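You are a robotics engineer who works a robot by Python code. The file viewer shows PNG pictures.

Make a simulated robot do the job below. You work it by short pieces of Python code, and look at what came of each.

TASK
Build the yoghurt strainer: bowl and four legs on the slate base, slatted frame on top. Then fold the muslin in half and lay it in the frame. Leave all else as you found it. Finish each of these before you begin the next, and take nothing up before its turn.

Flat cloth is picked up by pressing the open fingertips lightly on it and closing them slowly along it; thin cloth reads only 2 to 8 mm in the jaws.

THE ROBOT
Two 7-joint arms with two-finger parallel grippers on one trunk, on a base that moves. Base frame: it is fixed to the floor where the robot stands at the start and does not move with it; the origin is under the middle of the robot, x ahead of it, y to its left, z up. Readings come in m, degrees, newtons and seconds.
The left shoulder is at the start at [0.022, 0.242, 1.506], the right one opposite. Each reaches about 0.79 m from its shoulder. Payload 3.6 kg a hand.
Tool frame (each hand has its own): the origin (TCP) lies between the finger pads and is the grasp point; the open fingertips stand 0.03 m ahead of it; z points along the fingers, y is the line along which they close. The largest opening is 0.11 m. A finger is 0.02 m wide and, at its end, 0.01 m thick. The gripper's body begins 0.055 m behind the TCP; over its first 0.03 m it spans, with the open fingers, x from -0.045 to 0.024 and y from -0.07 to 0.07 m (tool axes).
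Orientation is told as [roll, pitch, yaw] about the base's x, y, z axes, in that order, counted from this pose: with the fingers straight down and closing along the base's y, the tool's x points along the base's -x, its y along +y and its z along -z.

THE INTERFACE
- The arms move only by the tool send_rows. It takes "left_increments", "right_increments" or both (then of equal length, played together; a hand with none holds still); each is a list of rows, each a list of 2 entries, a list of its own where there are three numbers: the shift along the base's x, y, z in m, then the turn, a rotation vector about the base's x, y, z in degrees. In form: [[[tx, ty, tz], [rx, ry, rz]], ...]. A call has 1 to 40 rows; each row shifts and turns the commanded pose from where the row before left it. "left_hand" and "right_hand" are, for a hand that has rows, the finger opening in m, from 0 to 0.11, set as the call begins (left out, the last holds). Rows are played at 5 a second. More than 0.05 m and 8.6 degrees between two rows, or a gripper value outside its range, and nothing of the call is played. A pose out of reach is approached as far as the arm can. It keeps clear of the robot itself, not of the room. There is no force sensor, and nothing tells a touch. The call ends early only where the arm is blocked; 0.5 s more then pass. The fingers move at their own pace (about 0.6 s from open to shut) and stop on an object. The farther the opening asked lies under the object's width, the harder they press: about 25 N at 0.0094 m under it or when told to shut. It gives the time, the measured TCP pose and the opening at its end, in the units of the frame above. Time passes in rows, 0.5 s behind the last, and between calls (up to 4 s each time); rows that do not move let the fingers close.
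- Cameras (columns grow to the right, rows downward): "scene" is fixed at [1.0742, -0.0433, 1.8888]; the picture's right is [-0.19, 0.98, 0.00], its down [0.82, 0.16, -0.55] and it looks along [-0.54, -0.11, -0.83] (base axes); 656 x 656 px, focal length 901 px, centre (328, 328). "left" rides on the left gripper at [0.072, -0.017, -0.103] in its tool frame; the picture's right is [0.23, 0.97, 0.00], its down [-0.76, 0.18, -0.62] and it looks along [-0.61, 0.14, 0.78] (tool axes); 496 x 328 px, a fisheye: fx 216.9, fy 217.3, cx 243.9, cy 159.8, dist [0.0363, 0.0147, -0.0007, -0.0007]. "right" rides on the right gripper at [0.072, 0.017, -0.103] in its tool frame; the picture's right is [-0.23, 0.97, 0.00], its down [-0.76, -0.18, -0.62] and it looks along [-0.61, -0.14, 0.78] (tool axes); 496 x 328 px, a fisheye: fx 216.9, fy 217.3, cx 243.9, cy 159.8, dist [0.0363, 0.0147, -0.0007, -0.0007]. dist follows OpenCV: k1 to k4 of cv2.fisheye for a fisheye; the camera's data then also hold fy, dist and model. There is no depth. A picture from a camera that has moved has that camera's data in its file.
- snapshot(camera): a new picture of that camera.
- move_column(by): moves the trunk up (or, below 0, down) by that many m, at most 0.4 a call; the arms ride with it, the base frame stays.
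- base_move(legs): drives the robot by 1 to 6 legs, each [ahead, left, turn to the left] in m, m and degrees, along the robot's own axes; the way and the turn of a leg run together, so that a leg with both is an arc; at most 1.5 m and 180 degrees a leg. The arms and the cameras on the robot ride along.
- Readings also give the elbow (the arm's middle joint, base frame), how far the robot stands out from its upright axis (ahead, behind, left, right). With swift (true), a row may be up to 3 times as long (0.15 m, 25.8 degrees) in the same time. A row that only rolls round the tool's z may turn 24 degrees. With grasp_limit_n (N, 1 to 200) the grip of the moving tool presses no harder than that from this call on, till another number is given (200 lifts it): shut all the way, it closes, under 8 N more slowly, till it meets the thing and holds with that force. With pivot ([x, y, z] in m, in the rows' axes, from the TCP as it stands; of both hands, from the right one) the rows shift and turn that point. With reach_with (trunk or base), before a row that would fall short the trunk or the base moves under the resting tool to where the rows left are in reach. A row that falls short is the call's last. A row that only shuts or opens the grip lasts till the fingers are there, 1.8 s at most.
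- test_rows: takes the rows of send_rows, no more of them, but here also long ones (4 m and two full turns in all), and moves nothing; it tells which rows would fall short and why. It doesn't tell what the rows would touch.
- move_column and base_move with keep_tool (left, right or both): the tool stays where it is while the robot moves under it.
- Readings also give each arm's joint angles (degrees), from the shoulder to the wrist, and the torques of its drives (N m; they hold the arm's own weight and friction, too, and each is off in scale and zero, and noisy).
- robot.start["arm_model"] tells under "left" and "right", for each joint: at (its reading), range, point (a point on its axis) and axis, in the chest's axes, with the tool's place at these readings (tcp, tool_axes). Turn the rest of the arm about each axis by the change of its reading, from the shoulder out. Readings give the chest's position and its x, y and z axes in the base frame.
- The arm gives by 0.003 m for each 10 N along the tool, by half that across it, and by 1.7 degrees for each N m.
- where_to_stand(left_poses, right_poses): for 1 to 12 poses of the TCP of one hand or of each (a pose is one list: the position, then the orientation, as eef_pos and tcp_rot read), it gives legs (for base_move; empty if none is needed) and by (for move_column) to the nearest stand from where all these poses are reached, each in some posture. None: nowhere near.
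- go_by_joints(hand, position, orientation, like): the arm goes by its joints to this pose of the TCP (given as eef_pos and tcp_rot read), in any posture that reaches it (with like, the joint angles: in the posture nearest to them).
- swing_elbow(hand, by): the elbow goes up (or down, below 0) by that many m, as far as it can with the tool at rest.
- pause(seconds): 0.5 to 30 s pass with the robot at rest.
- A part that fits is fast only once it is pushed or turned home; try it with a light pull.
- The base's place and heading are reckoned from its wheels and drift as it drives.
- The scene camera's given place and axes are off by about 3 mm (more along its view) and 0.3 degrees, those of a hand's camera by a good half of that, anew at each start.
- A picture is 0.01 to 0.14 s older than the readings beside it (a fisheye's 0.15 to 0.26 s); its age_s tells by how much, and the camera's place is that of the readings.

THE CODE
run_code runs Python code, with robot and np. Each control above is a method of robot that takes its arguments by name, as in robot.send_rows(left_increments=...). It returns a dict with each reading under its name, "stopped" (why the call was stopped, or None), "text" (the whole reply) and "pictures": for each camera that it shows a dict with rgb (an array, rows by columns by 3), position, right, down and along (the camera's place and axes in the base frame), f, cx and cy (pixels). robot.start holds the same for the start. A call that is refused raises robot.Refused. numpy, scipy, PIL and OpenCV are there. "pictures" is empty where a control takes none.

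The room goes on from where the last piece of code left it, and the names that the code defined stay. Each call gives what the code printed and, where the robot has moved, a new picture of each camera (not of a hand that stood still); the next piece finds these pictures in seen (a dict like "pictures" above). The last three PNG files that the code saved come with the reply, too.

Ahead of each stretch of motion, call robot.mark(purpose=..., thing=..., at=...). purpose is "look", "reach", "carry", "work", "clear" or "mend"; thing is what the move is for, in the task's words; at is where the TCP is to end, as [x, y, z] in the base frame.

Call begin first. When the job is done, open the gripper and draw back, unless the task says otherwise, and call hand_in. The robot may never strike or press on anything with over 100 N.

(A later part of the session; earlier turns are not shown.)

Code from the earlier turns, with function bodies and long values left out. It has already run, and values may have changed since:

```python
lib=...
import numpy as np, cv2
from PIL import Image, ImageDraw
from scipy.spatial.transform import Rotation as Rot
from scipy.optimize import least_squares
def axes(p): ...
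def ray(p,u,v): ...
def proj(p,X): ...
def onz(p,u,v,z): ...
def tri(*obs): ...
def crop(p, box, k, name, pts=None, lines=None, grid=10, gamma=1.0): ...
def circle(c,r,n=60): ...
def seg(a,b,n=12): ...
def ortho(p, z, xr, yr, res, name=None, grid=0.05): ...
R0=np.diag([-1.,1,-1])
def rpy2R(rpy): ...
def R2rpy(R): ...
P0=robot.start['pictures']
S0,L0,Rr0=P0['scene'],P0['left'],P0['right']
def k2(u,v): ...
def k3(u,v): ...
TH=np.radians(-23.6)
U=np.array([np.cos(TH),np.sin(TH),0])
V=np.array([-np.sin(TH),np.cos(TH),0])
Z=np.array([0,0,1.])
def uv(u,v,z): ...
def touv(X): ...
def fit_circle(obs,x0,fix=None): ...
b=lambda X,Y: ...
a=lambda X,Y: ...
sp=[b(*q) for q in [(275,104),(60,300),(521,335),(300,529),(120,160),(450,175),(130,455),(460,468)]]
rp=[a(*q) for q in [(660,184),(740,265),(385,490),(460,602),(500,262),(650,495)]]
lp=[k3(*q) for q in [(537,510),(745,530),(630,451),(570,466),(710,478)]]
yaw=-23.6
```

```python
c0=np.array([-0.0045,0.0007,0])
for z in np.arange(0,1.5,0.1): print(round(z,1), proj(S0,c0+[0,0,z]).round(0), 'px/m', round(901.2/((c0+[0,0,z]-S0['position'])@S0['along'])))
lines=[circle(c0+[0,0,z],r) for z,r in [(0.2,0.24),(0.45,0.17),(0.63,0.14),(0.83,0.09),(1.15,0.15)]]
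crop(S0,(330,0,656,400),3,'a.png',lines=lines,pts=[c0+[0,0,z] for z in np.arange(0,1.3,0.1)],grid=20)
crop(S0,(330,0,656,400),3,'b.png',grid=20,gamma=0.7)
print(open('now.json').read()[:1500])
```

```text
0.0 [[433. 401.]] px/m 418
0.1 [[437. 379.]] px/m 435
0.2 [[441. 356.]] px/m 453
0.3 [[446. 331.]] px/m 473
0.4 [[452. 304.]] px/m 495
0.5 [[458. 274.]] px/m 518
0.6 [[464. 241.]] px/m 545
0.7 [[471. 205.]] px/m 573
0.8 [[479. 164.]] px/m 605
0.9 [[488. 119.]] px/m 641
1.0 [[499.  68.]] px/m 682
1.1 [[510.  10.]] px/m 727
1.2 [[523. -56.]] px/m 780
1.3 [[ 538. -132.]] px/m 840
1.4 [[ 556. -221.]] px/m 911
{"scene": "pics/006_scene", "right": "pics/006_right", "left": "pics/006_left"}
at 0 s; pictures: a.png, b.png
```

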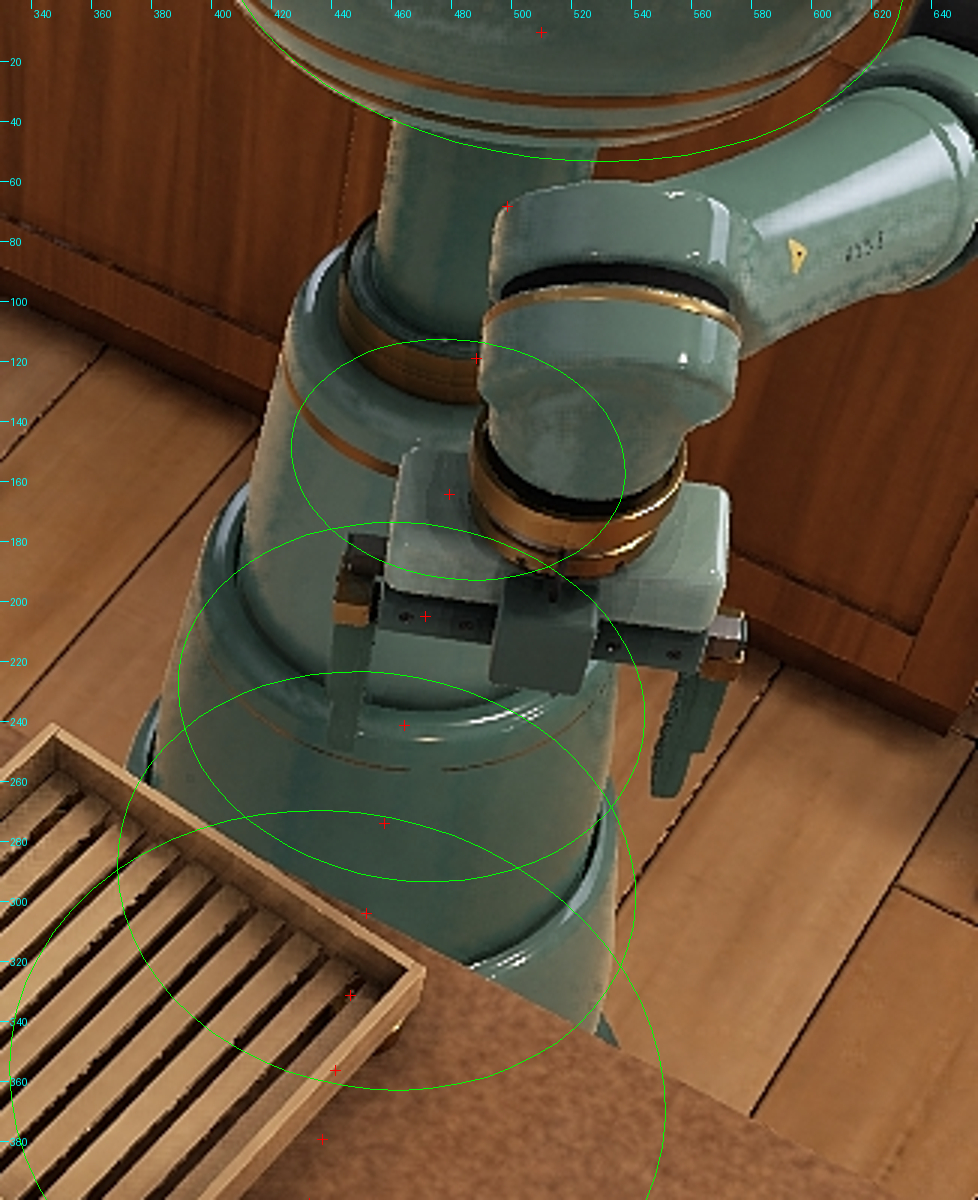

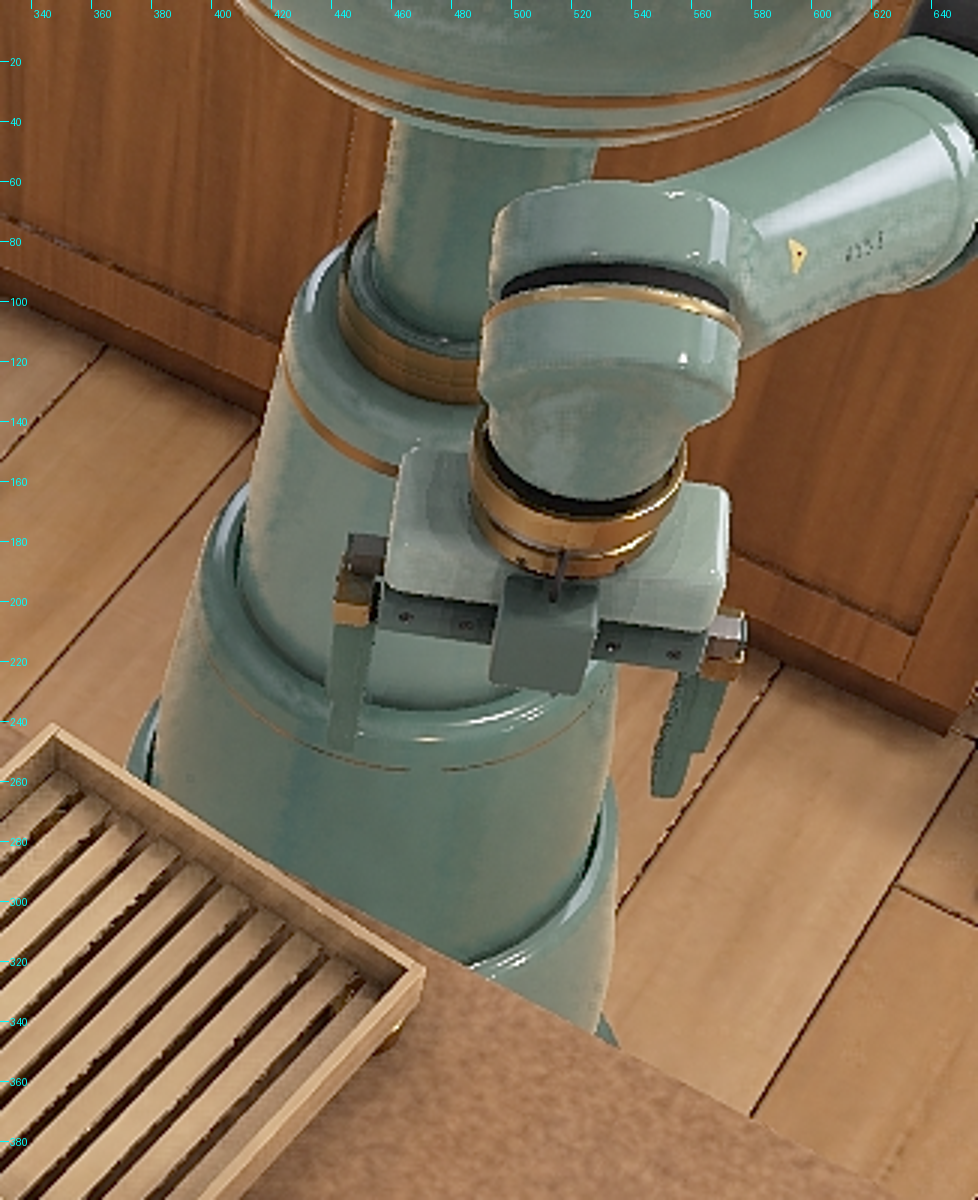

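```python
print('leg foot R', touv(onz(Rr0,*k3(772,228),0)))
print('leg foot L', touv(onz(L0,*k3(1160,495),0)))
print('green leg', touv(onz(Rr0,*k3(348,85),0)), touv(onz(S0,*k2(208,548),0)))
for q in [(665,482),(136,1087),(1312,825),(950,636),(470,1312)]: print('edge',touv(onz(S0,*k2(*q),0.848)))
print('corner L',touv(onz(L0,*k3(1181,461),0.848)))
lib2=r'''
AM=robot.start['arm_model']
def fk(hand,q,full=False):
    m=AM[hand]; R=np.eye(3); t=np.zeros(3); pts=[]
    for i in range(7):
        a=np.array(m['axis'][i]); a=a/np.linalg.norm(a); p=np.array(m['point'][i])
        pts.append(R@p+t)
        Ri=Rot.from_rotvec(a*np.radians(q[i]-m['at'][i])).as_matrix()
        t=t+R@(p-Ri@p); R=R@Ri
    Rt=R@np.array(m['tool_axes']).T
    return (R@np.array(m['tcp'])+t,Rt,pts) if full else (R@np.array(m['tcp'])+t,Rt)
def ik(hand,p,Rt,q0=None,w=1e-4,margin=4):
    m=AM[hand]; rg=np.array(m['range']); q0=np.array(m['at'] if q0 is None else q0,float)
    q0=np.clip(q0,rg[:,0]+margin+.1,rg[:,1]-margin-.1)
    def res(q):
        a,b=fk(hand,q)
        return np.r_[a-p,0.2*Rot.from_matrix(b@Rt.T).as_rotvec(),w*np.radians(q-q0)*10]
    o=least_squares(res,q0,bounds=(rg[:,0]+margin,rg[:,1]-margin),max_nfev=100)
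    return o.x,np.linalg.norm(o.fun[:6])
def tochest(stand,P,Rt):
    c,hd=stand; Rz=Rot.from_euler('z',hd,degrees=True).as_matrix()
    return Rz.T@(np.array(P)-c),Rz.T@Rt
def Rtool(yaw,tilt=0,roll=0,spin=0):
    # tilt: fingers swing forward (along yaw); roll: fingers swing to the left; spin about the tool z
    return Rot.from_euler('z',yaw,degrees=True).as_matrix()@Rot.from_euler('y',-tilt,degrees=True).as_matrix()@Rot.from_euler('x',roll,degrees=True).as_matrix()@R0@Rot.from_euler('z',spin,degrees=True).as_matrix()
'''
open('lib2.py','w').write(lib2); exec(lib2)
for h in ['left','right']:
    a,b,pts=fk(h,AM[h]['at'],True); print(h,a,np.linalg.norm(pts[3]-pts[1]),np.linalg.norm(pts[5]-pts[3]),np.linalg.norm(a-pts[5]))
    q=[0,0,0,2,0,0,0]; a,b,pts=fk(h,q,True); print(np.array(pts),a,b)
```

```text
leg foot R [ 0.8044 -0.06    0.    ]
leg foot L [0.4074 1.7089 0.    ]
green leg [ 0.6182 -0.9028  0.    ] [ 0.1605 -0.9066  0.    ]
edge [ 0.2998 -0.0873  0.848 ]
edge [ 0.8632 -0.0842  0.848 ]
edge [0.2965 0.4233 0.848 ]
edge [0.3004 0.1549 0.848 ]
edge [0.8524 0.1605 0.848 ]
corner L [0.3026 0.6029 0.848 ]
left [ 0.4099  0.0306 -0.3906] 0.31331750669249236 0.2894590471897536 0.1900026315607234
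[[ 0.0195  0.174   0.0002]
 [ 0.0195  0.242   0.0002]
 [ 0.0195  0.242  -0.0933]
 [ 0.0488  0.242  -0.3117]
 [ 0.0228  0.242  -0.4048]
 [ 0.0297  0.2419 -0.6006]
 [ 0.0316  0.2418 -0.6556]] [ 0.0364  0.2419 -0.7905] [[-0.9994  0.0001  0.0353]
 [ 0.      1.     -0.0002]
 [-0.0353 -0.0002 -0.9994]]
right [ 0.4212 -0.3824 -0.3961] 0.31335160762312997 0.28945571336562004 0.19000265787614656
[[ 0.0195 -0.1734  0.0003]
 [ 0.0195 -0.2414  0.0003]
 [ 0.0195 -0.2414 -0.0933]
 [ 0.0488 -0.2415 -0.3117]
 [ 0.0229 -0.2415 -0.4048]
 [ 0.0298 -0.2416 -0.6005]
 [ 0.0317 -0.2416 -0.6555]] [ 0.0365 -0.2415 -0.7904] [[-0.9994  0.0002  0.0352]
 [ 0.0002  1.     -0.0002]
 [-0.0352 -0.0002 -0.9994]]
at 0 s; pictures: none, as the robot has not moved
```

```python
lib3=r'''
LOG=[]; ST={}
def upd(r):
    for k,v in r.items():
        if k not in('pictures','text'): ST[k]=v
    LOG.append(r); return r
def show(r,keys=None):
    print(r['text'])
def arc(target_xy,heading):
    x,y,h=ST['robot x, y, heading']; th=np.radians(heading-h)
    d=Rot.from_euler('z',-h,degrees=True).apply([target_xy[0]-x,target_xy[1]-y,0])[:2]
    if abs(th)<1e-4: return [float(d[0]),float(d[1]),0.]
    Vm=np.array([[np.sin(th),-(1-np.cos(th))],[1-np.cos(th),np.sin(th)]])/th
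    a=np.linalg.solve(Vm,d); return [float(a[0]),float(a[1]),float(np.degrees(th))]
def big(p,name,k=3,**kw): 
    h,w=p['rgb'].shape[:2]; return crop(p,(0,0,w,h),k,name,grid=20,**kw)
'''
open('lib3.py','w').write(lib3); exec(lib3); upd(robot.start)
leg=arc(uv(0.125,0.27,0),-23.6); print(leg)
robot.mark(purpose='reach',thing='bowl',at=[float(x) for x in uv(0.54,0.30,1.113)])
r=upd(robot.base_move(legs=[leg])); show(r)
P1={c:robot.snapshot(camera=c)['pictures'][c] for c in ['scene','left','right']}
big(P1['left'],'a.png'); big(P1['right'],'b.png')
```

```text
[0.18363525037100298, 0.24051923624657426, -23.700000000000006]
time_s: 3.3
left_eef_pos: [0.6251, 0.0676, 1.1116]
left_tcp_rot: [0.0, 0.0, -24.5]
left_width: 0.1099
left_joint angles: [25.0, -8.2, -30.9, 83.5, 60.0, -139.7, 87.1]
left_joint torques: [13.44, -6.65, 0.05, 4.09, -0.13, 0.18, -0.1]
left_elbow: [0.4739, 0.3048, 1.2376]
right_eef_pos: [0.4651, -0.3114, 1.1064]
right_tcp_rot: [0.1, 0.0, -24.4]
right_width: 0.1104
right_joint angles: [42.7, 56.5, -60.7, 88.1, 93.2, -92.2, 55.1]
right_joint torques: [10.86, 8.22, 5.92, 3.08, -0.05, 0.22, 0.0]
right_elbow: [0.1838, -0.2972, 1.3715]
trunk travel left (down, up): [-0.619, 0.144]
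robot x, y, heading: [0.242, 0.2089, -24.6]
stands out: [0.48, 0.322, 0.302, 0.561]
chest position: [0.2414, 0.2092, 1.506]
chest axes: [[0.91, -0.4146, -0.0053], [0.4146, 0.91, 0.0004], [0.0046, -0.0026, 1.0]]
at 3 s; pictures: scene, right, left, a.png, b.png
```

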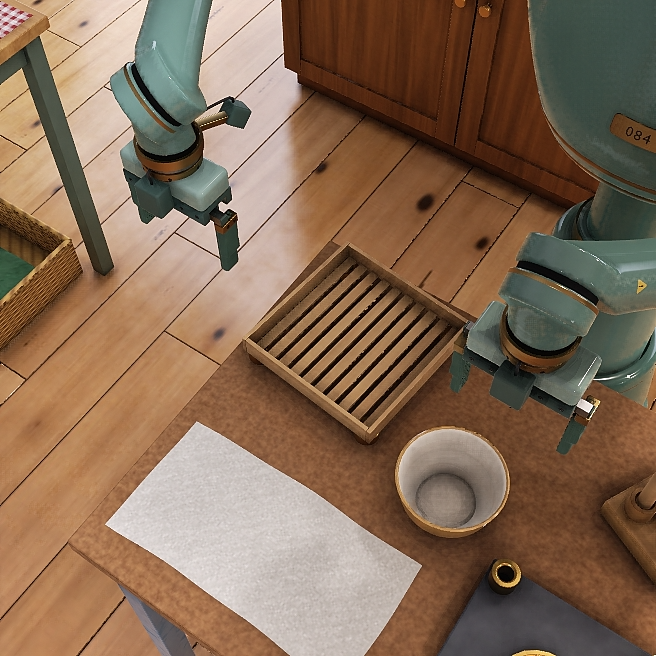

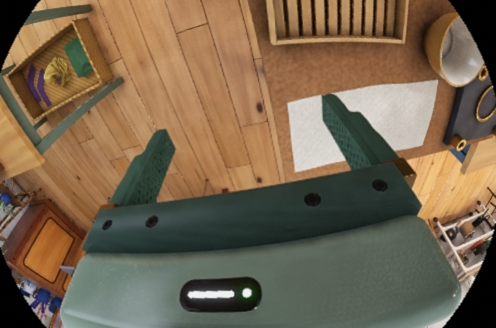

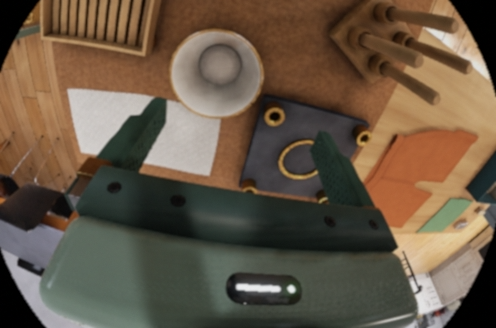

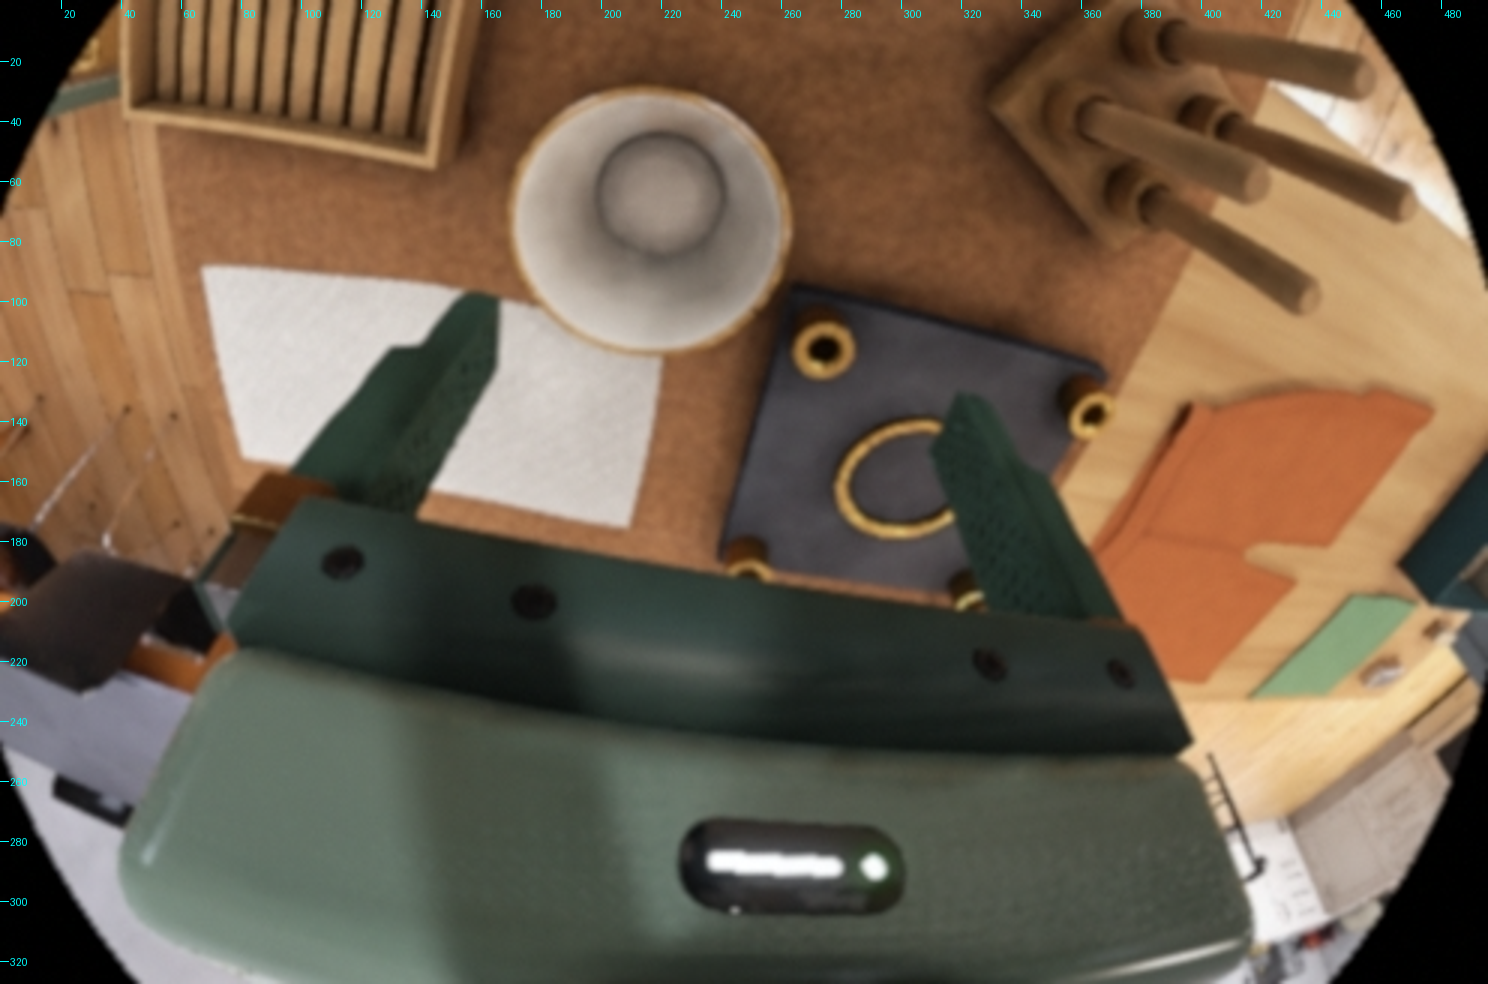

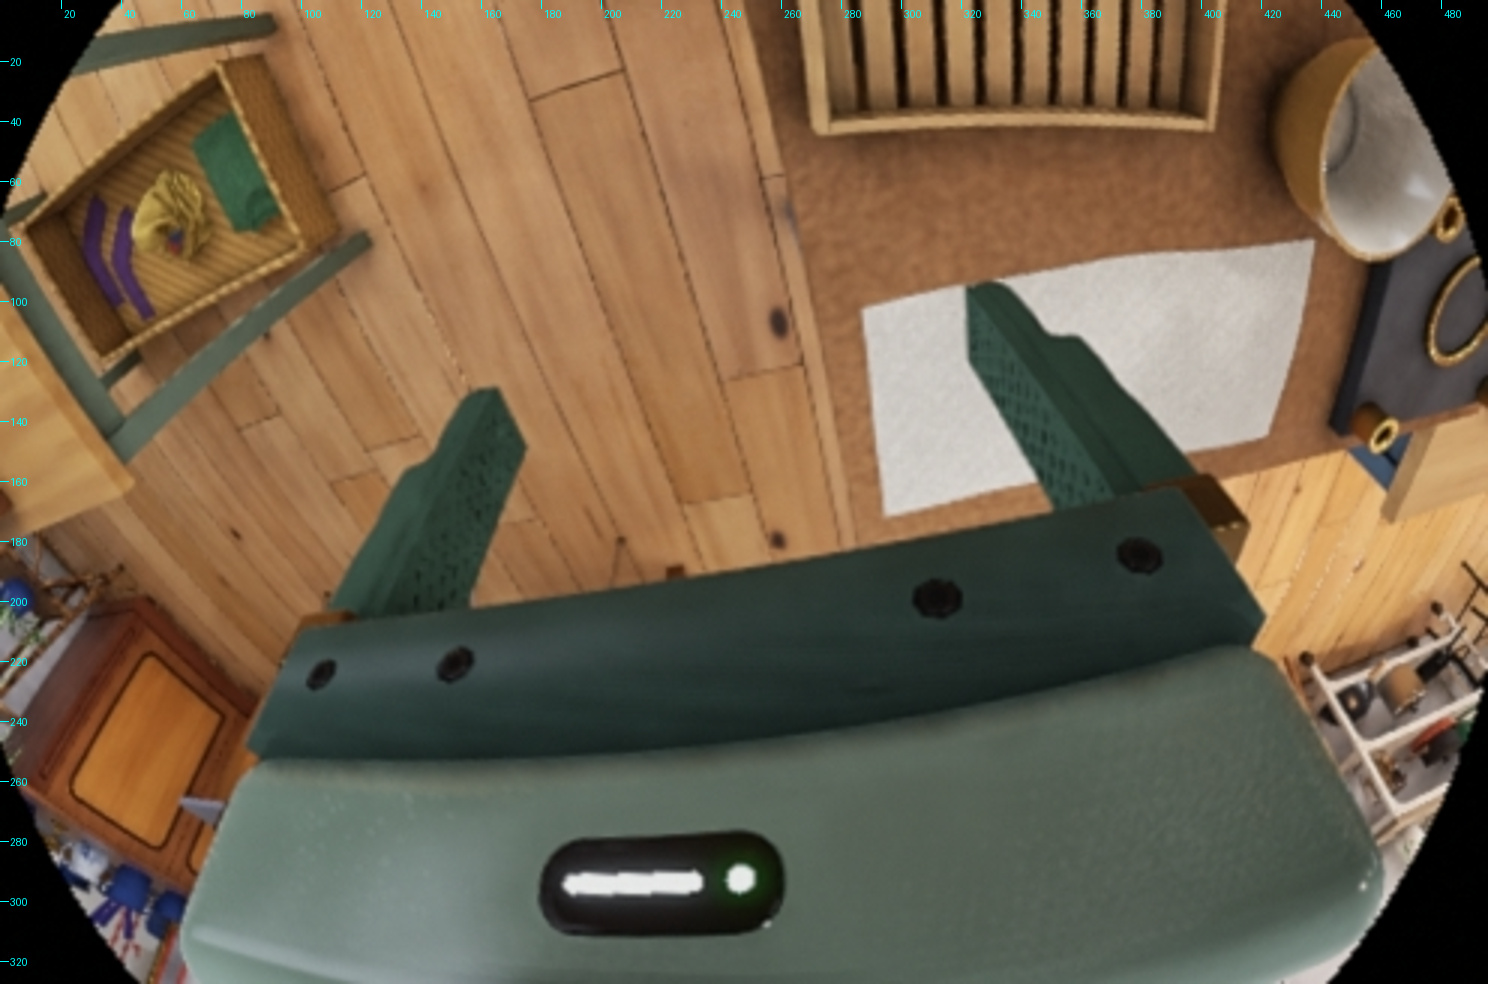

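```python
S1,L1,Rr1=P1['scene'],P1['left'],P1['right']
crop(L1,(320,0,490,115),8,'a.png')
crop(L1,(160,20,380,215),6,'b.png')
crop(Rr1,(400,0,496,170),8,'c.png')
print(touv(L1['position']), touv([*ST['robot x, y, heading'][:2],0]))
```

```text
[0.4718 0.2965 1.217 ] [0.1381 0.2883 0.    ]
at 3 s; pictures: a.png, b.png, c.png
```

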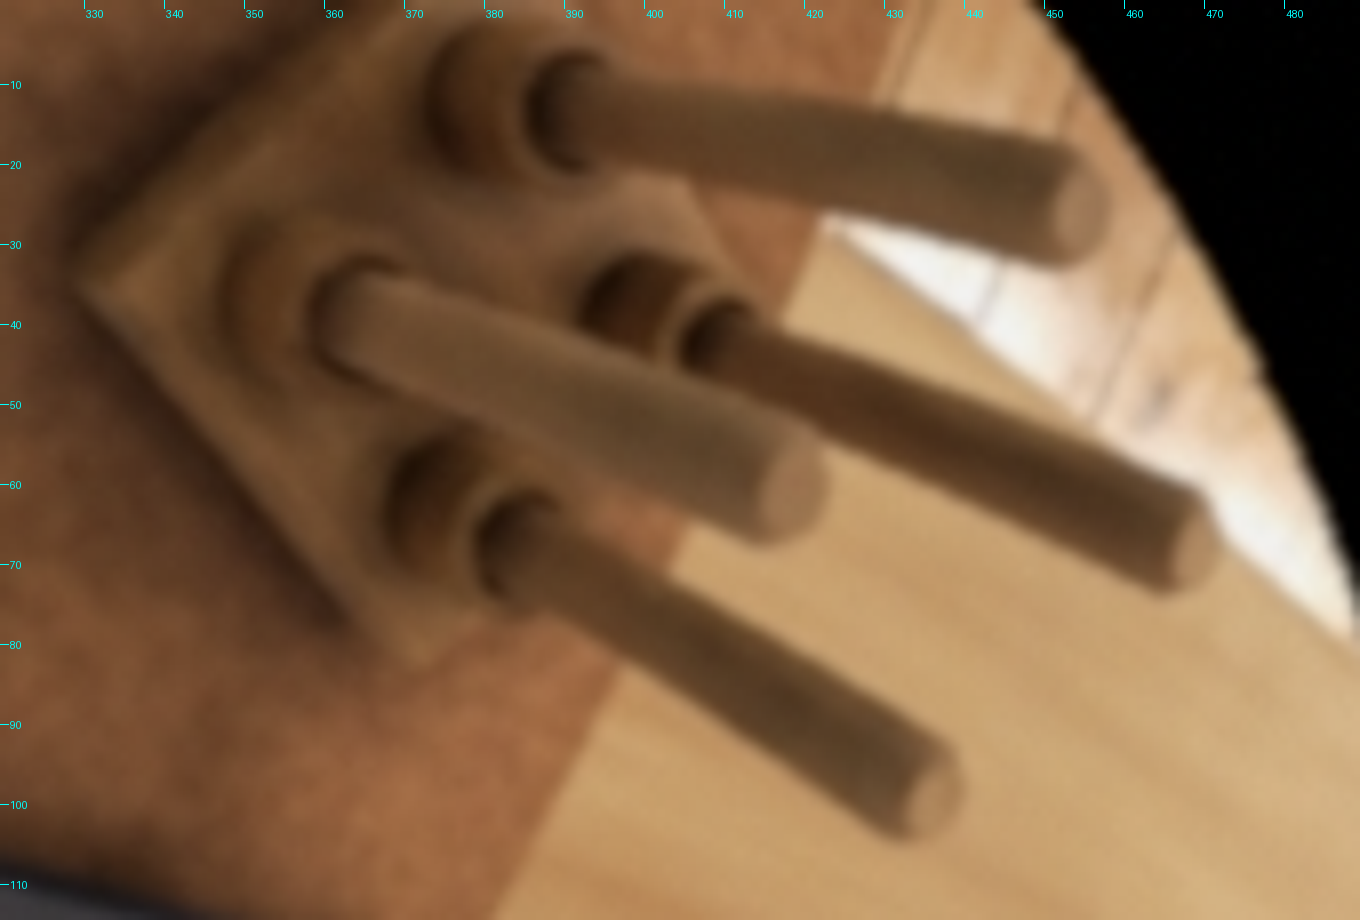

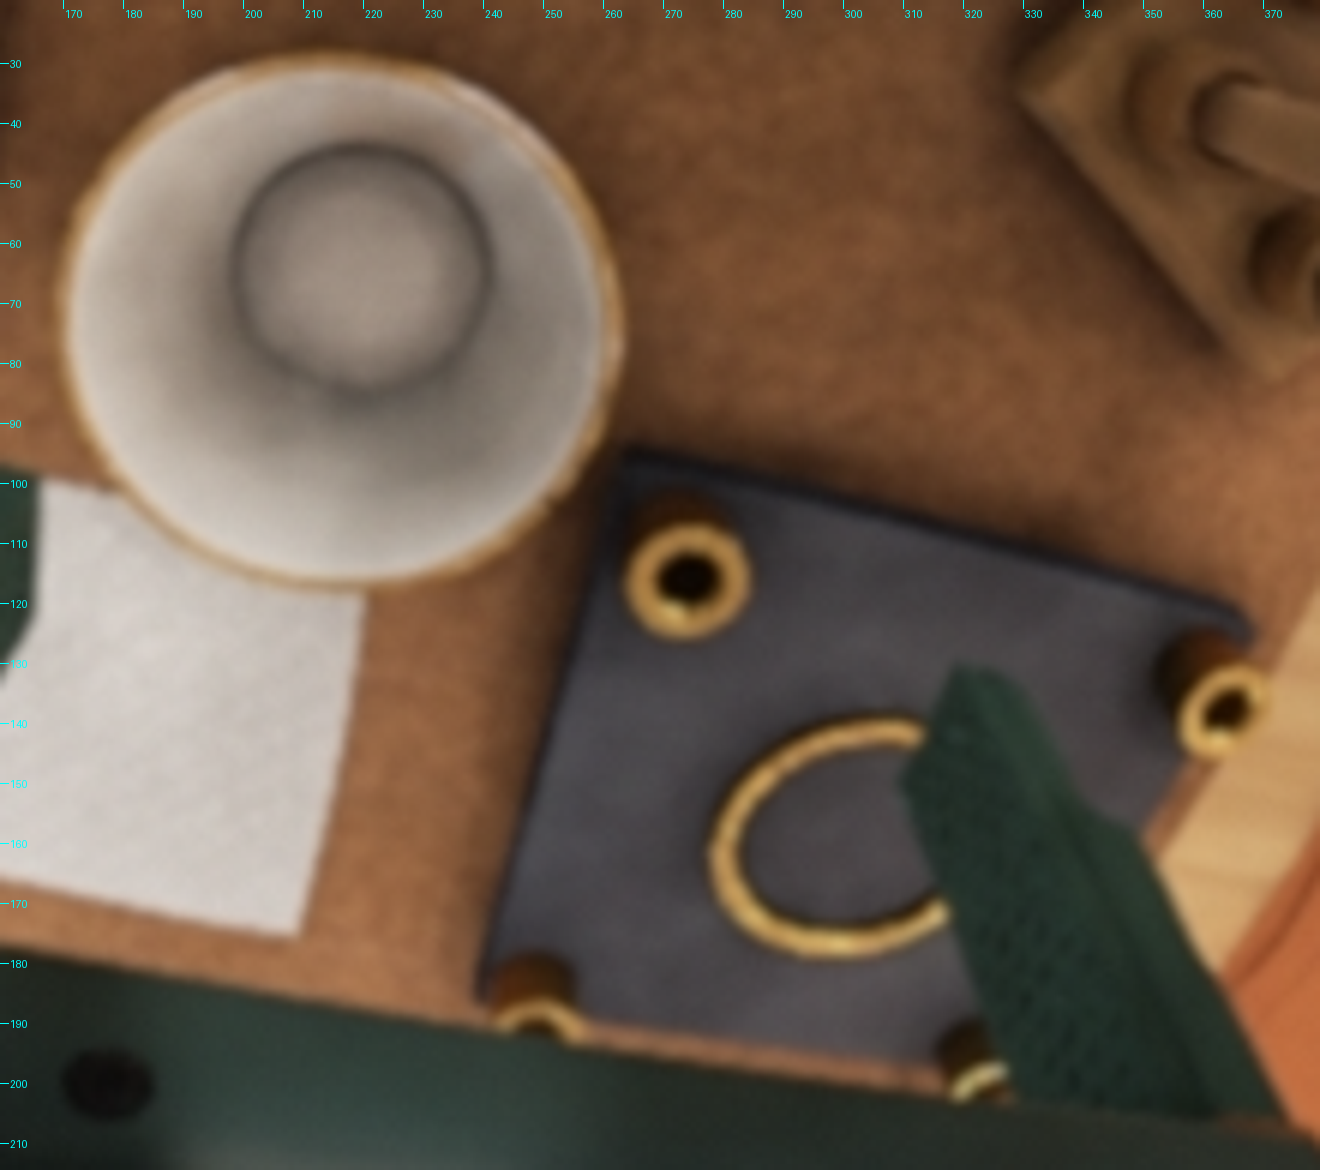

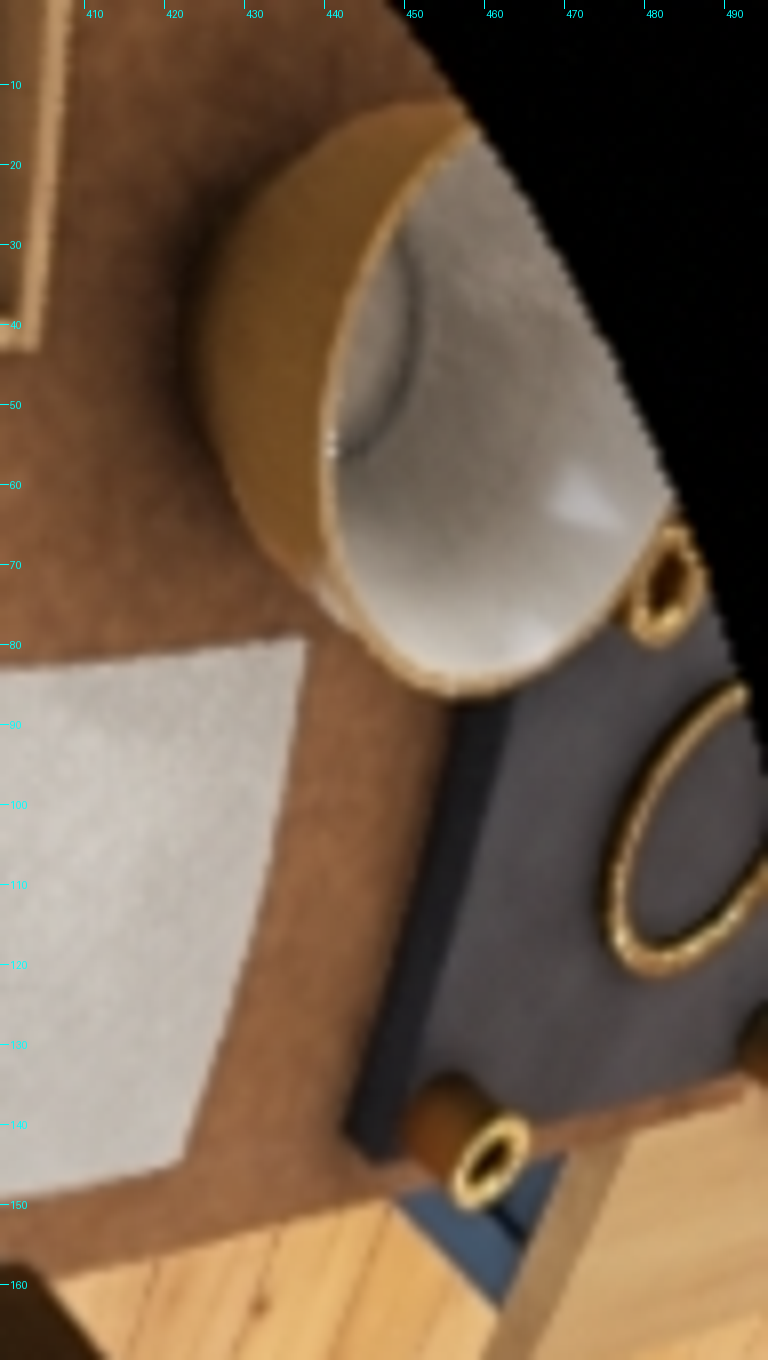

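```python
def patches(items,name,h=12,k=12,cols=5,gamma=1.0):
    n=len(items); W=(2*h+1)*k; rows=(n+cols-1)//cols
    out=Image.new('RGB',(cols*(W+4),rows*(W+4)))
    for i,(lab,p,u,v) in enumerate(items):
        M=np.array([[1/k,0,u-(W/2-.5)/k],[0,1/k,v-(W/2-.5)/k]])
        a=cv2.warpAffine(p['rgb'],M,(W,W),flags=cv2.INTER_CUBIC|cv2.WARP_INVERSE_MAP)
        if gamma!=1: a=(255*(a/255.)**gamma).astype(np.uint8)
        im=Image.fromarray(a); d=ImageDraw.Draw(im); c=W/2
        for s in(-1,1):
            d.line([c+s*3,c,c+s*12,c],fill=(255,0,0)); d.line([c,c+s*3,c,c+s*12],fill=(255,0,0))
        d.text((3,3),f'{lab} {u:.1f},{v:.1f}',fill=(0,255,255))
        out.paste(im,((i%cols)*(W+4),(i//cols)*(W+4)))
    out.save(name)
IM={'S':S0,'L0':L0,'R0':Rr0,'L1':L1,'R1':Rr1}
OBS=[('fFR','S',*k2(486,680)),('fFR','R0',*k3(968,222)),('fFR','L0',*k3(215,210)),('fFR','L1',*k3(123,120)),('fFR','R1',*k3(814,135)),
('fFL','S',*k2(738,873)),('fFL','R0',*k3(1236,352)),('fFL','L0',*k3(490,407)),('fFL','L1',*k3(437,169)),('fFL','R1',*k3(1215,131)),
('cNR','S',*k2(394,843)),('cNR','R0',*k3(897,374)),('cNR','L0',*k3(232,331)),('cNR','L1',*k3(201,266)),('cNR','R1',*k3(862,310)),
('cNL','S',*k2(844,1131)),('cNL','R0',*k3(1251,456)),('cNL','R1',*k3(1314,239)),('cFL','L1',*k3(629,527)),('cFL','R1',*k3(1268,435)),
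('cFR','S',*k2(211,1048)),('cFR','L0',*k3(205,478)),('cFR','L1',*k3(243,458)),('cFR','R1',*k3(884,517)),('fNL','S',*k2(944,647)),('fNL','L0',*k3(733,124)),
('sNR','S',506.0,572.6),('sNR','L1',274.1,116.1),('sNR','R1',482.6,72.3),('sNR','R0',452,160),
('sNL','L1',363.5,138.0),('sNL','R0',479.6,167.4),('sFR','R1',460.9,144.3),('sFL','R0',444.6,208.3),('fNR','S',*k2(696,483))]
patches([(a+b,IM[b],u,v) for a,b,u,v in OBS[:20]],'a.png')
patches([(a+b,IM[b],u,v) for a,b,u,v in OBS[20:]],'b.png',h=15,k=10)
```

```text
at 3 s; pictures: a.png, b.png
```

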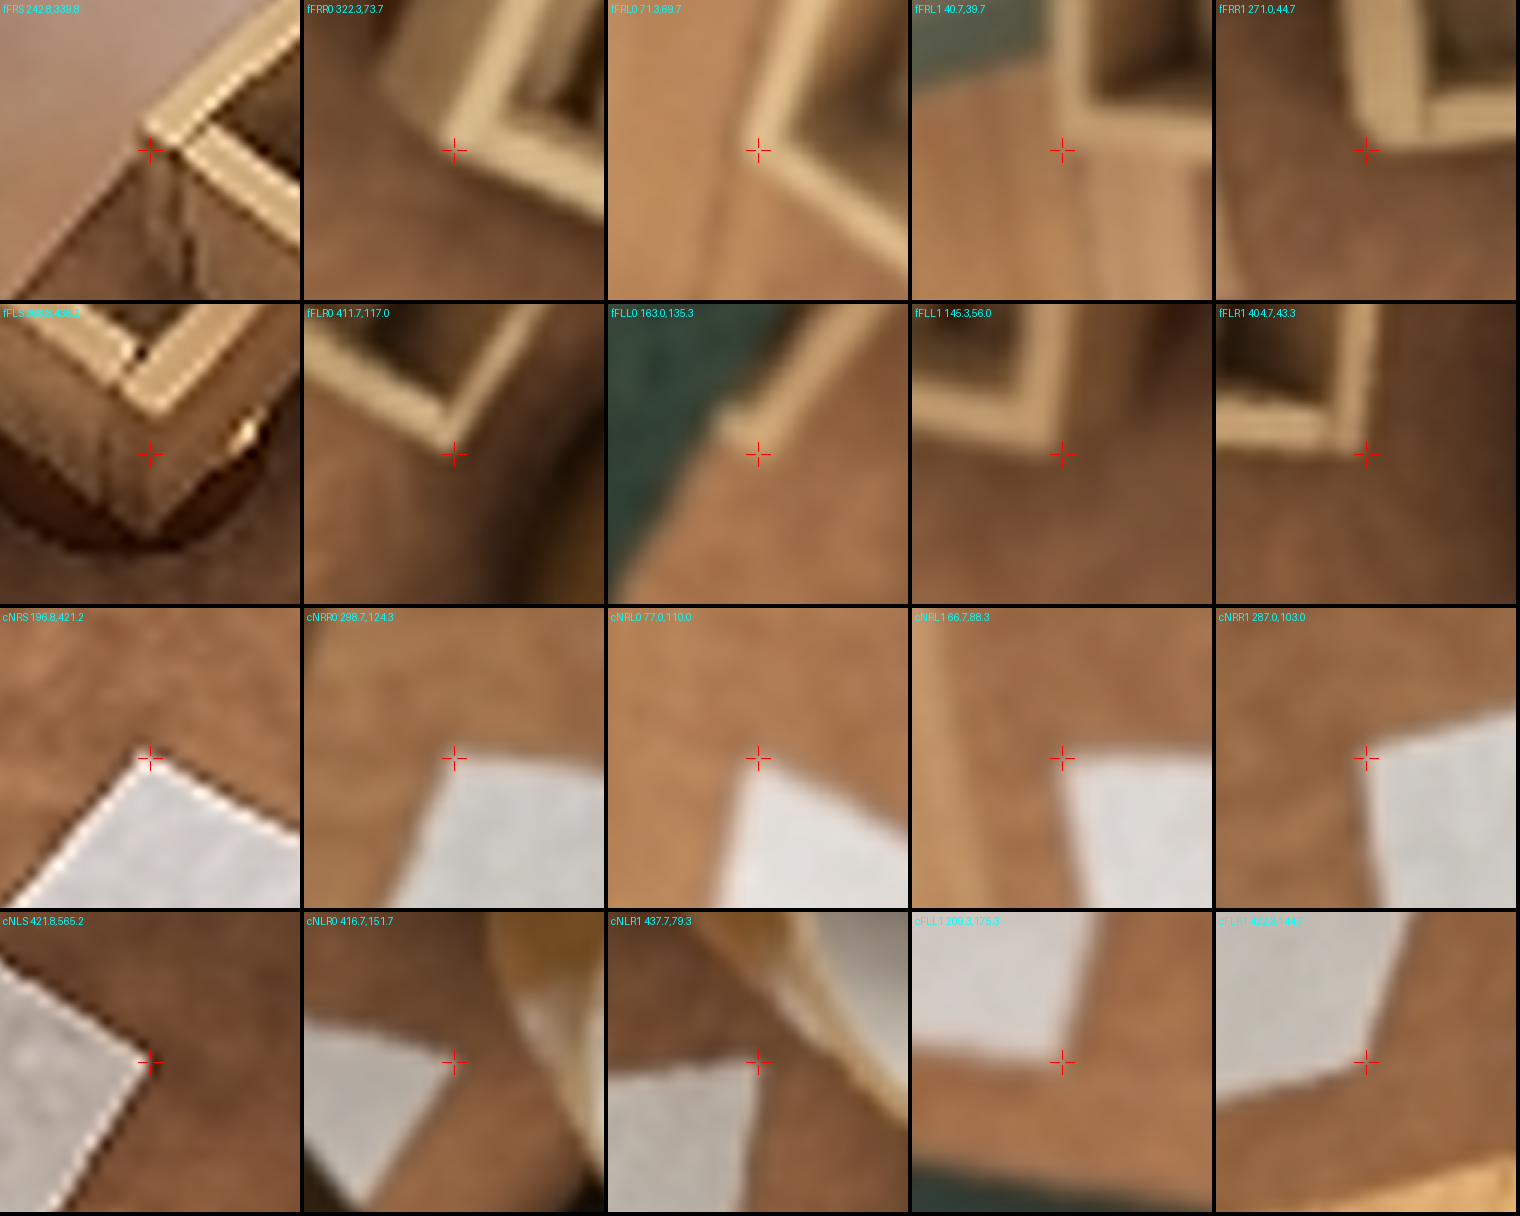

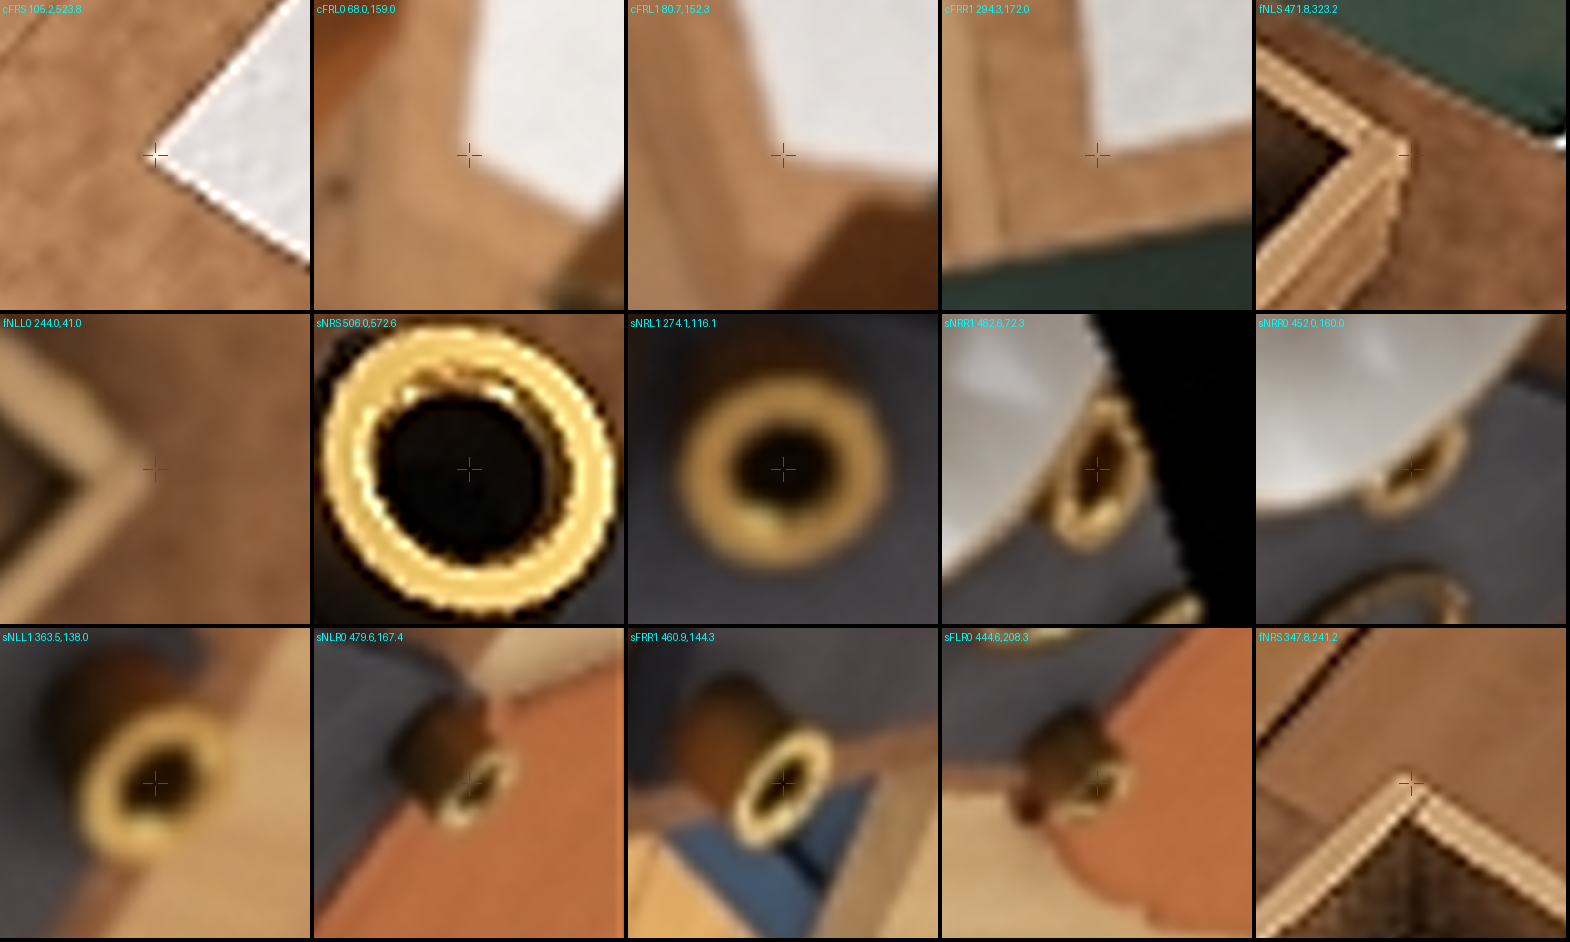

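```python
corr={('fFR','S'):(-0.7,-1.8),('fFR','R0'):(-1.4,0),('fFR','L0'):(-1.5,0.2),('fFR','L1'):(-0.3,0),('fFR','R1'):(-0.2,0.2),
('fFL','S'):(0.7,-3.1),('fFL','R0'):(-0.2,0.2),('fFL','L0'):(0,1.0),('fFL','L1'):(-0.2,0.6),('fFL','R1'):(-0.2,0.2),
('cNR','S'):(-0.4,-0.7),('cNR','R0'):(-0.4,-0.7),('cNR','L0'):(-0.6,-0.4),('cNR','L1'):(-0.3,-0.4),('cNR','R1'):(-0.4,-0.6),
('cNL','S'):(0.1,-0.1),('cNL','R0'):(0.1,-0.3),('cNL','R1'):(0.2,-0.3),('cFL','L1'):(0,0.5),('cFL','R1'):(0,0.2),
('cFR','S'):(-1.0,0),('cFR','L0'):(-0.4,0.3),('cFR','L1'):(-0.4,0),('cFR','R1'):(-0.1,0.3),('fNL','S'):(1,-0.3),('fNL','L0'):(0.4,0.2),
('sNR','S'):(-0.1,-0.1),('sNR','L1'):(0,0.3),('sNR','R1'):(0.1,0.4),('sNR','R0'):(0.3,-0.3),('sNL','L1'):(0,0),('sNL','R0'):(0.7,0.6),('sFR','R1'):(0,0.4),('sFL','R0'):(-0.1,0.6),('fNR','S'):(-0.3,-1.0)}
OBS=[(a,b,u+corr[a,b][0],v+corr[a,b][1]) for a,b,u,v in OBS]
lib4=r'''
def adj(p,mount,drift=None,about=None):
    q=dict(p); A=axes(p); u_,s_,vt=np.linalg.svd(A); A=u_@vt
    pos=p['position']+A@mount[:3]; A=A@Rot.from_rotvec(mount[3:6]).as_matrix()
    if drift is not None:
        Rz=Rot.from_rotvec([0,0,drift[2]]).as_matrix(); c=np.array([about[0],about[1],0])
        pos=Rz@(pos-c)+c+[drift[0],drift[1],0]; A=Rz@A
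    q['position']=pos; q['right'],q['down'],q['along']=A.T; return q
'''
open('lib4.py','w').write(lib4); exec(lib4)
META={'S':('scene',0),'L0':('left',0),'R0':('right',0),'L1':('left',1),'R1':('right',1)}
STANDS={0:[0.,0.],1:ST['robot x, y, heading'][:2]}
def BA(ref,extra=None,verbose=True,init=None):
    names=sorted({o[0] for o in OBS}); cams=['scene','left','right']; sts=[s for s in STANDS if s!=ref]
    ims=sorted({o[1] for o in OBS})
    X0=[]
    for n in names:
        ob=[(IM[b],u,v) for a,b,u,v in OBS if a==n]
        X0.append(tri(*ob)[0] if len(ob)>1 else onz(*ob[0],(init or {}).get(n,0.895)))
    nd=18+3*len(sts); ni=nd+6*len(ims)
    def unpack(x):
        M={c:x[6*i:6*i+6] for i,c in enumerate(cams)}
        D={s:x[18+3*i:21+3*i] for i,s in enumerate(sts)}; D[ref]=np.zeros(3)
        J={b:x[nd+6*i:nd+6*i+6] for i,b in enumerate(ims)}
        Pt={n:x[ni+3*i:ni+3+3*i] for i,n in enumerate(names)}
        C={b:adj(IM[b],M[META[b][0]]+J[b],D[META[b][1]],STANDS[META[b][1]]) for b in ims}
        return M,D,J,Pt,C
    def res(x):
        M,D,J,Pt,C=unpack(x); r=[]
        for a,b,u,v in OBS: r+=list((proj(C[b],Pt[a])[0]-[u,v])/0.5)
        r+=list(M['scene']/np.array([.003,.003,.005,.0052,.0052,.0052]))
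        for c in cams[1:]: r+=list(M[c]/np.array([.0017,.0017,.0025,.003,.003,.003]))
        for s in sts: r+=list(D[s]/np.array([.01,.01,.015]))
        for b in ims: r+=list(J[b]/np.array([.0004,.0004,.0004,.0012,.0012,.0012]))
        if extra: r+=list(extra(Pt))
        return np.array(r)
    o=least_squares(res,np.r_[np.zeros(ni),np.ravel(X0)],x_scale=0.001,loss='soft_l1',f_scale=2)
    M,D,J,Pt,C=unpack(o.x)
    cov=np.linalg.inv(o.jac.T@o.jac); sd=np.sqrt(np.diag(cov))
    if verbose:
        for c in cams: print(c,M[c][:3]*1000,np.degrees(M[c][3:]))
        for s in sts: print('drift',s,D[s][:2]*1000,np.degrees(D[s][2]))
        for i,n in enumerate(names): print(n,Pt[n],touv(Pt[n]),(sd[ni+3*i:ni+3+3*i]*1000).round(1))
        e=o.fun[:2*len(OBS)].reshape(-1,2)*.5; print('rms',np.sqrt((e**2).mean()),[(OBS[i][:2],e[i].round(1)) for i in range(len(OBS)) if np.linalg.norm(e[i])>1])
    return M,D,Pt,C
def extra(Pt):
    r=[]
    for g in [['cNR','cNL','cFL','cFR'],['fFR','fFL','fNL','fNR'],['sNR','sNL','sFR','sFL']]:
        z=np.array([Pt[n][2] for n in g]); r+=list((z-z.mean())/0.0005)
    for g in [['fFR','fFL','fNL','fNR'],['sFR','sFL','sNL','sNR']]:
        q=[Pt[n][:2] for n in g]; c=sum(q)/4
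        for i in range(3):
            d=q[i]-c; r+=list((q[i+1]-c-np.array([-d[1],d[0]]))/0.0005)
    return r
MNT,DR,PT,CAM=BA(1,extra)
print(np.linalg.norm(PT['sNR']-PT['sNL']),np.linalg.norm(PT['fFR']-PT['fFL']))
```

```text
scene [0.8983 1.4303 0.483 ] [0.0231 0.2166 0.1271]
left [-0.1454 -0.1035 -1.6023] [0.0773 0.0218 0.0201]
right [-0.0783  0.1429  0.7866] [-0.1078  0.061   0.033 ]
drift 0 [8.3772 9.0296] -0.10262396089567573
cFL [ 0.8681 -0.0621  0.8492] [0.8203 0.2907 0.8492] [2.8 1.9 2.7]
cFR [ 0.7326 -0.3748  0.8493] [ 0.8214 -0.0501  0.8493] [2.1 2.1 2.7]
cNL [0.7115 0.0092 0.849 ] [0.6483 0.2933 0.849 ] [2.  1.7 2.7]
cNR [ 0.5756 -0.3023  0.8491] [ 0.6485 -0.0465  0.8491] [1.8 1.8 2.7]
fFL [ 0.5751 -0.0769  0.8929] [0.5578 0.1598 0.8929] [1.7 1.5 2.5]
fFR [ 0.4674 -0.2653  0.8926] [ 0.5345 -0.056   0.8926] [1.7 1.7 2.5]
fNL [0.3865 0.0312 0.8926] [0.3417 0.1833 0.8926] [1.8 1.7 2.6]
fNR [ 0.2786 -0.1575  0.8927] [ 0.3184 -0.0328  0.8927] [2.  1.8 2.6]
sFL [0.9613 0.1952 0.8973] [0.8028 0.5637 0.8973] [3.2 2.5 2.7]
sFR [0.8881 0.0271 0.8975] [0.803  0.3804 0.8975] [2.8 2.  2.7]
sNL [0.7932 0.2684 0.8973] [0.6194 0.5636 0.8973] [2.5 2.6 2.7]
sNR [0.72   0.1004 0.8975] [0.6196 0.3802 0.8975] [2.  1.8 2.6]
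rms 0.2811565863950473 [(('fFR', 'R1'), array([1.1, 0.1]))]
0.18332118816778212 0.21700212319424303
at 3 s; pictures: none, as the robot has not moved
```

```python
from scipy.ndimage import map_coordinates
def edgepts(p,curve,half=3,chan=None,sign=0,minmag=0,keep=None):
    # snap a projected 3D curve to the strongest gradient along its normal
    q=proj(p,curve); t=np.gradient(q,axis=0); t/=np.linalg.norm(t,axis=1)[:,None]; n=np.stack([t[:,1],-t[:,0]],1)
    a=p['rgb'].astype(float); g=a.mean(2) if chan is None else a@np.array(chan,float)
    s=np.arange(-half,half+.01,.1); out=[]
    for i in range(len(q)):
        if keep is not None and not keep(*q[i]): continue
        pts=q[i]+s[:,None]*n[i]
        f=lambda o: map_coordinates(g,[(pts+o*n[i])[:,1],(pts+o*n[i])[:,0]],order=3,mode='nearest',prefilter=False)
        d=f(.5)-f(-.5); d=np.abs(d) if sign==0 else d*sign
        j=np.argmax(d)
        if 0<j<len(s)-1 and d[j]>minmag: out.append(pts[j])
    return np.array(out)
b6=lambda X,Y:(160+X/6-.5,20+Y/6-.5)
c8=lambda X,Y:(400+X/8-.5,Y/8-.5)
lp1=[b6(*q) for q in [(330,50),(57,315),(626,330),(345,594),(130,118),(545,130),(135,505),(545,512)]]
rp1=[c8(*q) for q in [(319,440),(455,700),(420,165),(350,290),(345,600),(560,665)]]
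def fit_circle(obs,x0):
    def res(x):
        r=[]
        for p,pts in obs:
            for a in pts:
                X=onz(p,*a,x[2]); d=np.linalg.norm(X[:2]-x[:2]); Y=X.copy(); Y[:2]=x[:2]+(X[:2]-x[:2])/d*x[3]
                tg=np.cross(Z,X-x[:3]); tg/=np.linalg.norm(tg)
                q=proj(p,[Y,Y+tg*1e-4]); t=q[1]-q[0]; t/=np.linalg.norm(t); e=np.array(a)-q[0]
                r.append(e[0]*t[1]-e[1]*t[0])
        return r
    o=least_squares(res,x0,x_scale=0.01,loss='soft_l1'); return o.x,np.round(o.fun,1)
BW,e=fit_circle([(CAM['S'],sp),(CAM['R0'],rp),(CAM['L1'],lp1),(CAM['R1'],rp1)],[0.627,0.024,0.925,0.066]); print('rim',BW,touv(BW[:3]),e)
fl,e=fit_circle([(CAM['S'],[b(*q) for q in [(143,390),(385,410),(250,291),(340,325),(175,320),(360,475)]]),(CAM['L1'],[b6(*q) for q in [(235,270),(490,270),(360,147),(360,398),(270,180),(455,360)]]),(CAM['R1'],[c8(*q) for q in [(416,310),(385,420)]])],[0.627,0.024,0.855,0.036]); print('floor',fl,e)
RG,e=fit_circle([(CAM['L1'],[b6(*q) for q in [(724,850),(840,944),(890,730),(770,772),(760,922),(930,917)]]),(CAM['R1'],[c8(*q) for q in [(619,900),(660,962),(740,692),(660,780),(740,905)]]),(CAM['R0'],[a(*q) for q in [(420,805),(470,833),(615,680),(585,655),(570,775),(495,703)]])],[0.84,0.148,0.872,0.045]); print('ring mid',RG,touv(RG[:3]),e)
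SC=np.mean([PT[k] for k in['sNR','sNL','sFR','sFL']],0); print('slate centre',SC)
print('slate corner',tri((CAM['R1'],*c8(400,1165)),(CAM['L1'],*b6(478,1000))))
print('slate corner NR top', onz(CAM['L1'],*b6(622,470),0.865),onz(CAM['S'],*b(460,632),0.865))
lines=[circle([*BW[:2],z],r) for z,r in [(BW[2],BW[3]),(0.905,0.0625),(0.885,0.057),(0.865,0.049),(0.849,0.040)]]
crop(CAM['R0'],(400,90,490,180),10,'a.png',lines=lines)
crop(CAM['R1'],(410,0,496,100),10,'b.png',lines=lines)
a8=lambda X,Y:(320+X/8-.5,Y/8-.5)
cups={'A':a8(365,318),'B':a8(578,110),'C':a8(725,345),'D':a8(528,543)}
tops={'A':a8(793,487),'B':a8(1083,212),'C':a8(1195,545),'D':a8(933,793)}
cupA=tri((CAM['L1'],*cups['A']),(CAM['S'],*b(1062,392)));print(cupA)
zc=cupA[0][2]
for k in cups:
    c=onz(CAM['L1'],*cups[k],zc); o,d=ray(CAM['L1'],*tops[k]); t=(c-o)[:2]@d[:2]/(d[:2]@d[:2]); print(k,c,touv(c),o+t*d)
```

```text
rim [0.6275 0.027  0.9241 0.0666] [0.5642 0.276  0.9241] [ 0.3 -0.3  0.3 -0.4 -0.3  0.5 -0.1  0.7  0.1  0.6  0.4 -0.3 -1.  -0.3
 -0.   0.6 -0.5  0.2 -1.7 -1.2  0.5  0.3  0.3 -0.7  0.3  0.3  0.6 -0.5]
Traceback (most recent call last):
  File "code11", line 32, in <module>
    fl,e=fit_circle([(CAM['S'],[b(*q) for q in [(143,390),(385,410),(250,291),(340,325),(175,320),(360,475)]]),(CAM['L1'],[b6(*q) for q in [(235,270),(490,270),(360,147),(360,398),(270,180),(455,360)]]),(CAM['R1'],[c8(*q) for q in [(416,310),(385,420)]])],[0.627,0.024,0.855,0.036]); print('floor',fl,e)
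                                ~^^^^
TypeError: 'numpy.ndarray' object is not callable
at 3 s; pictures: none, as the robot has not moved
```

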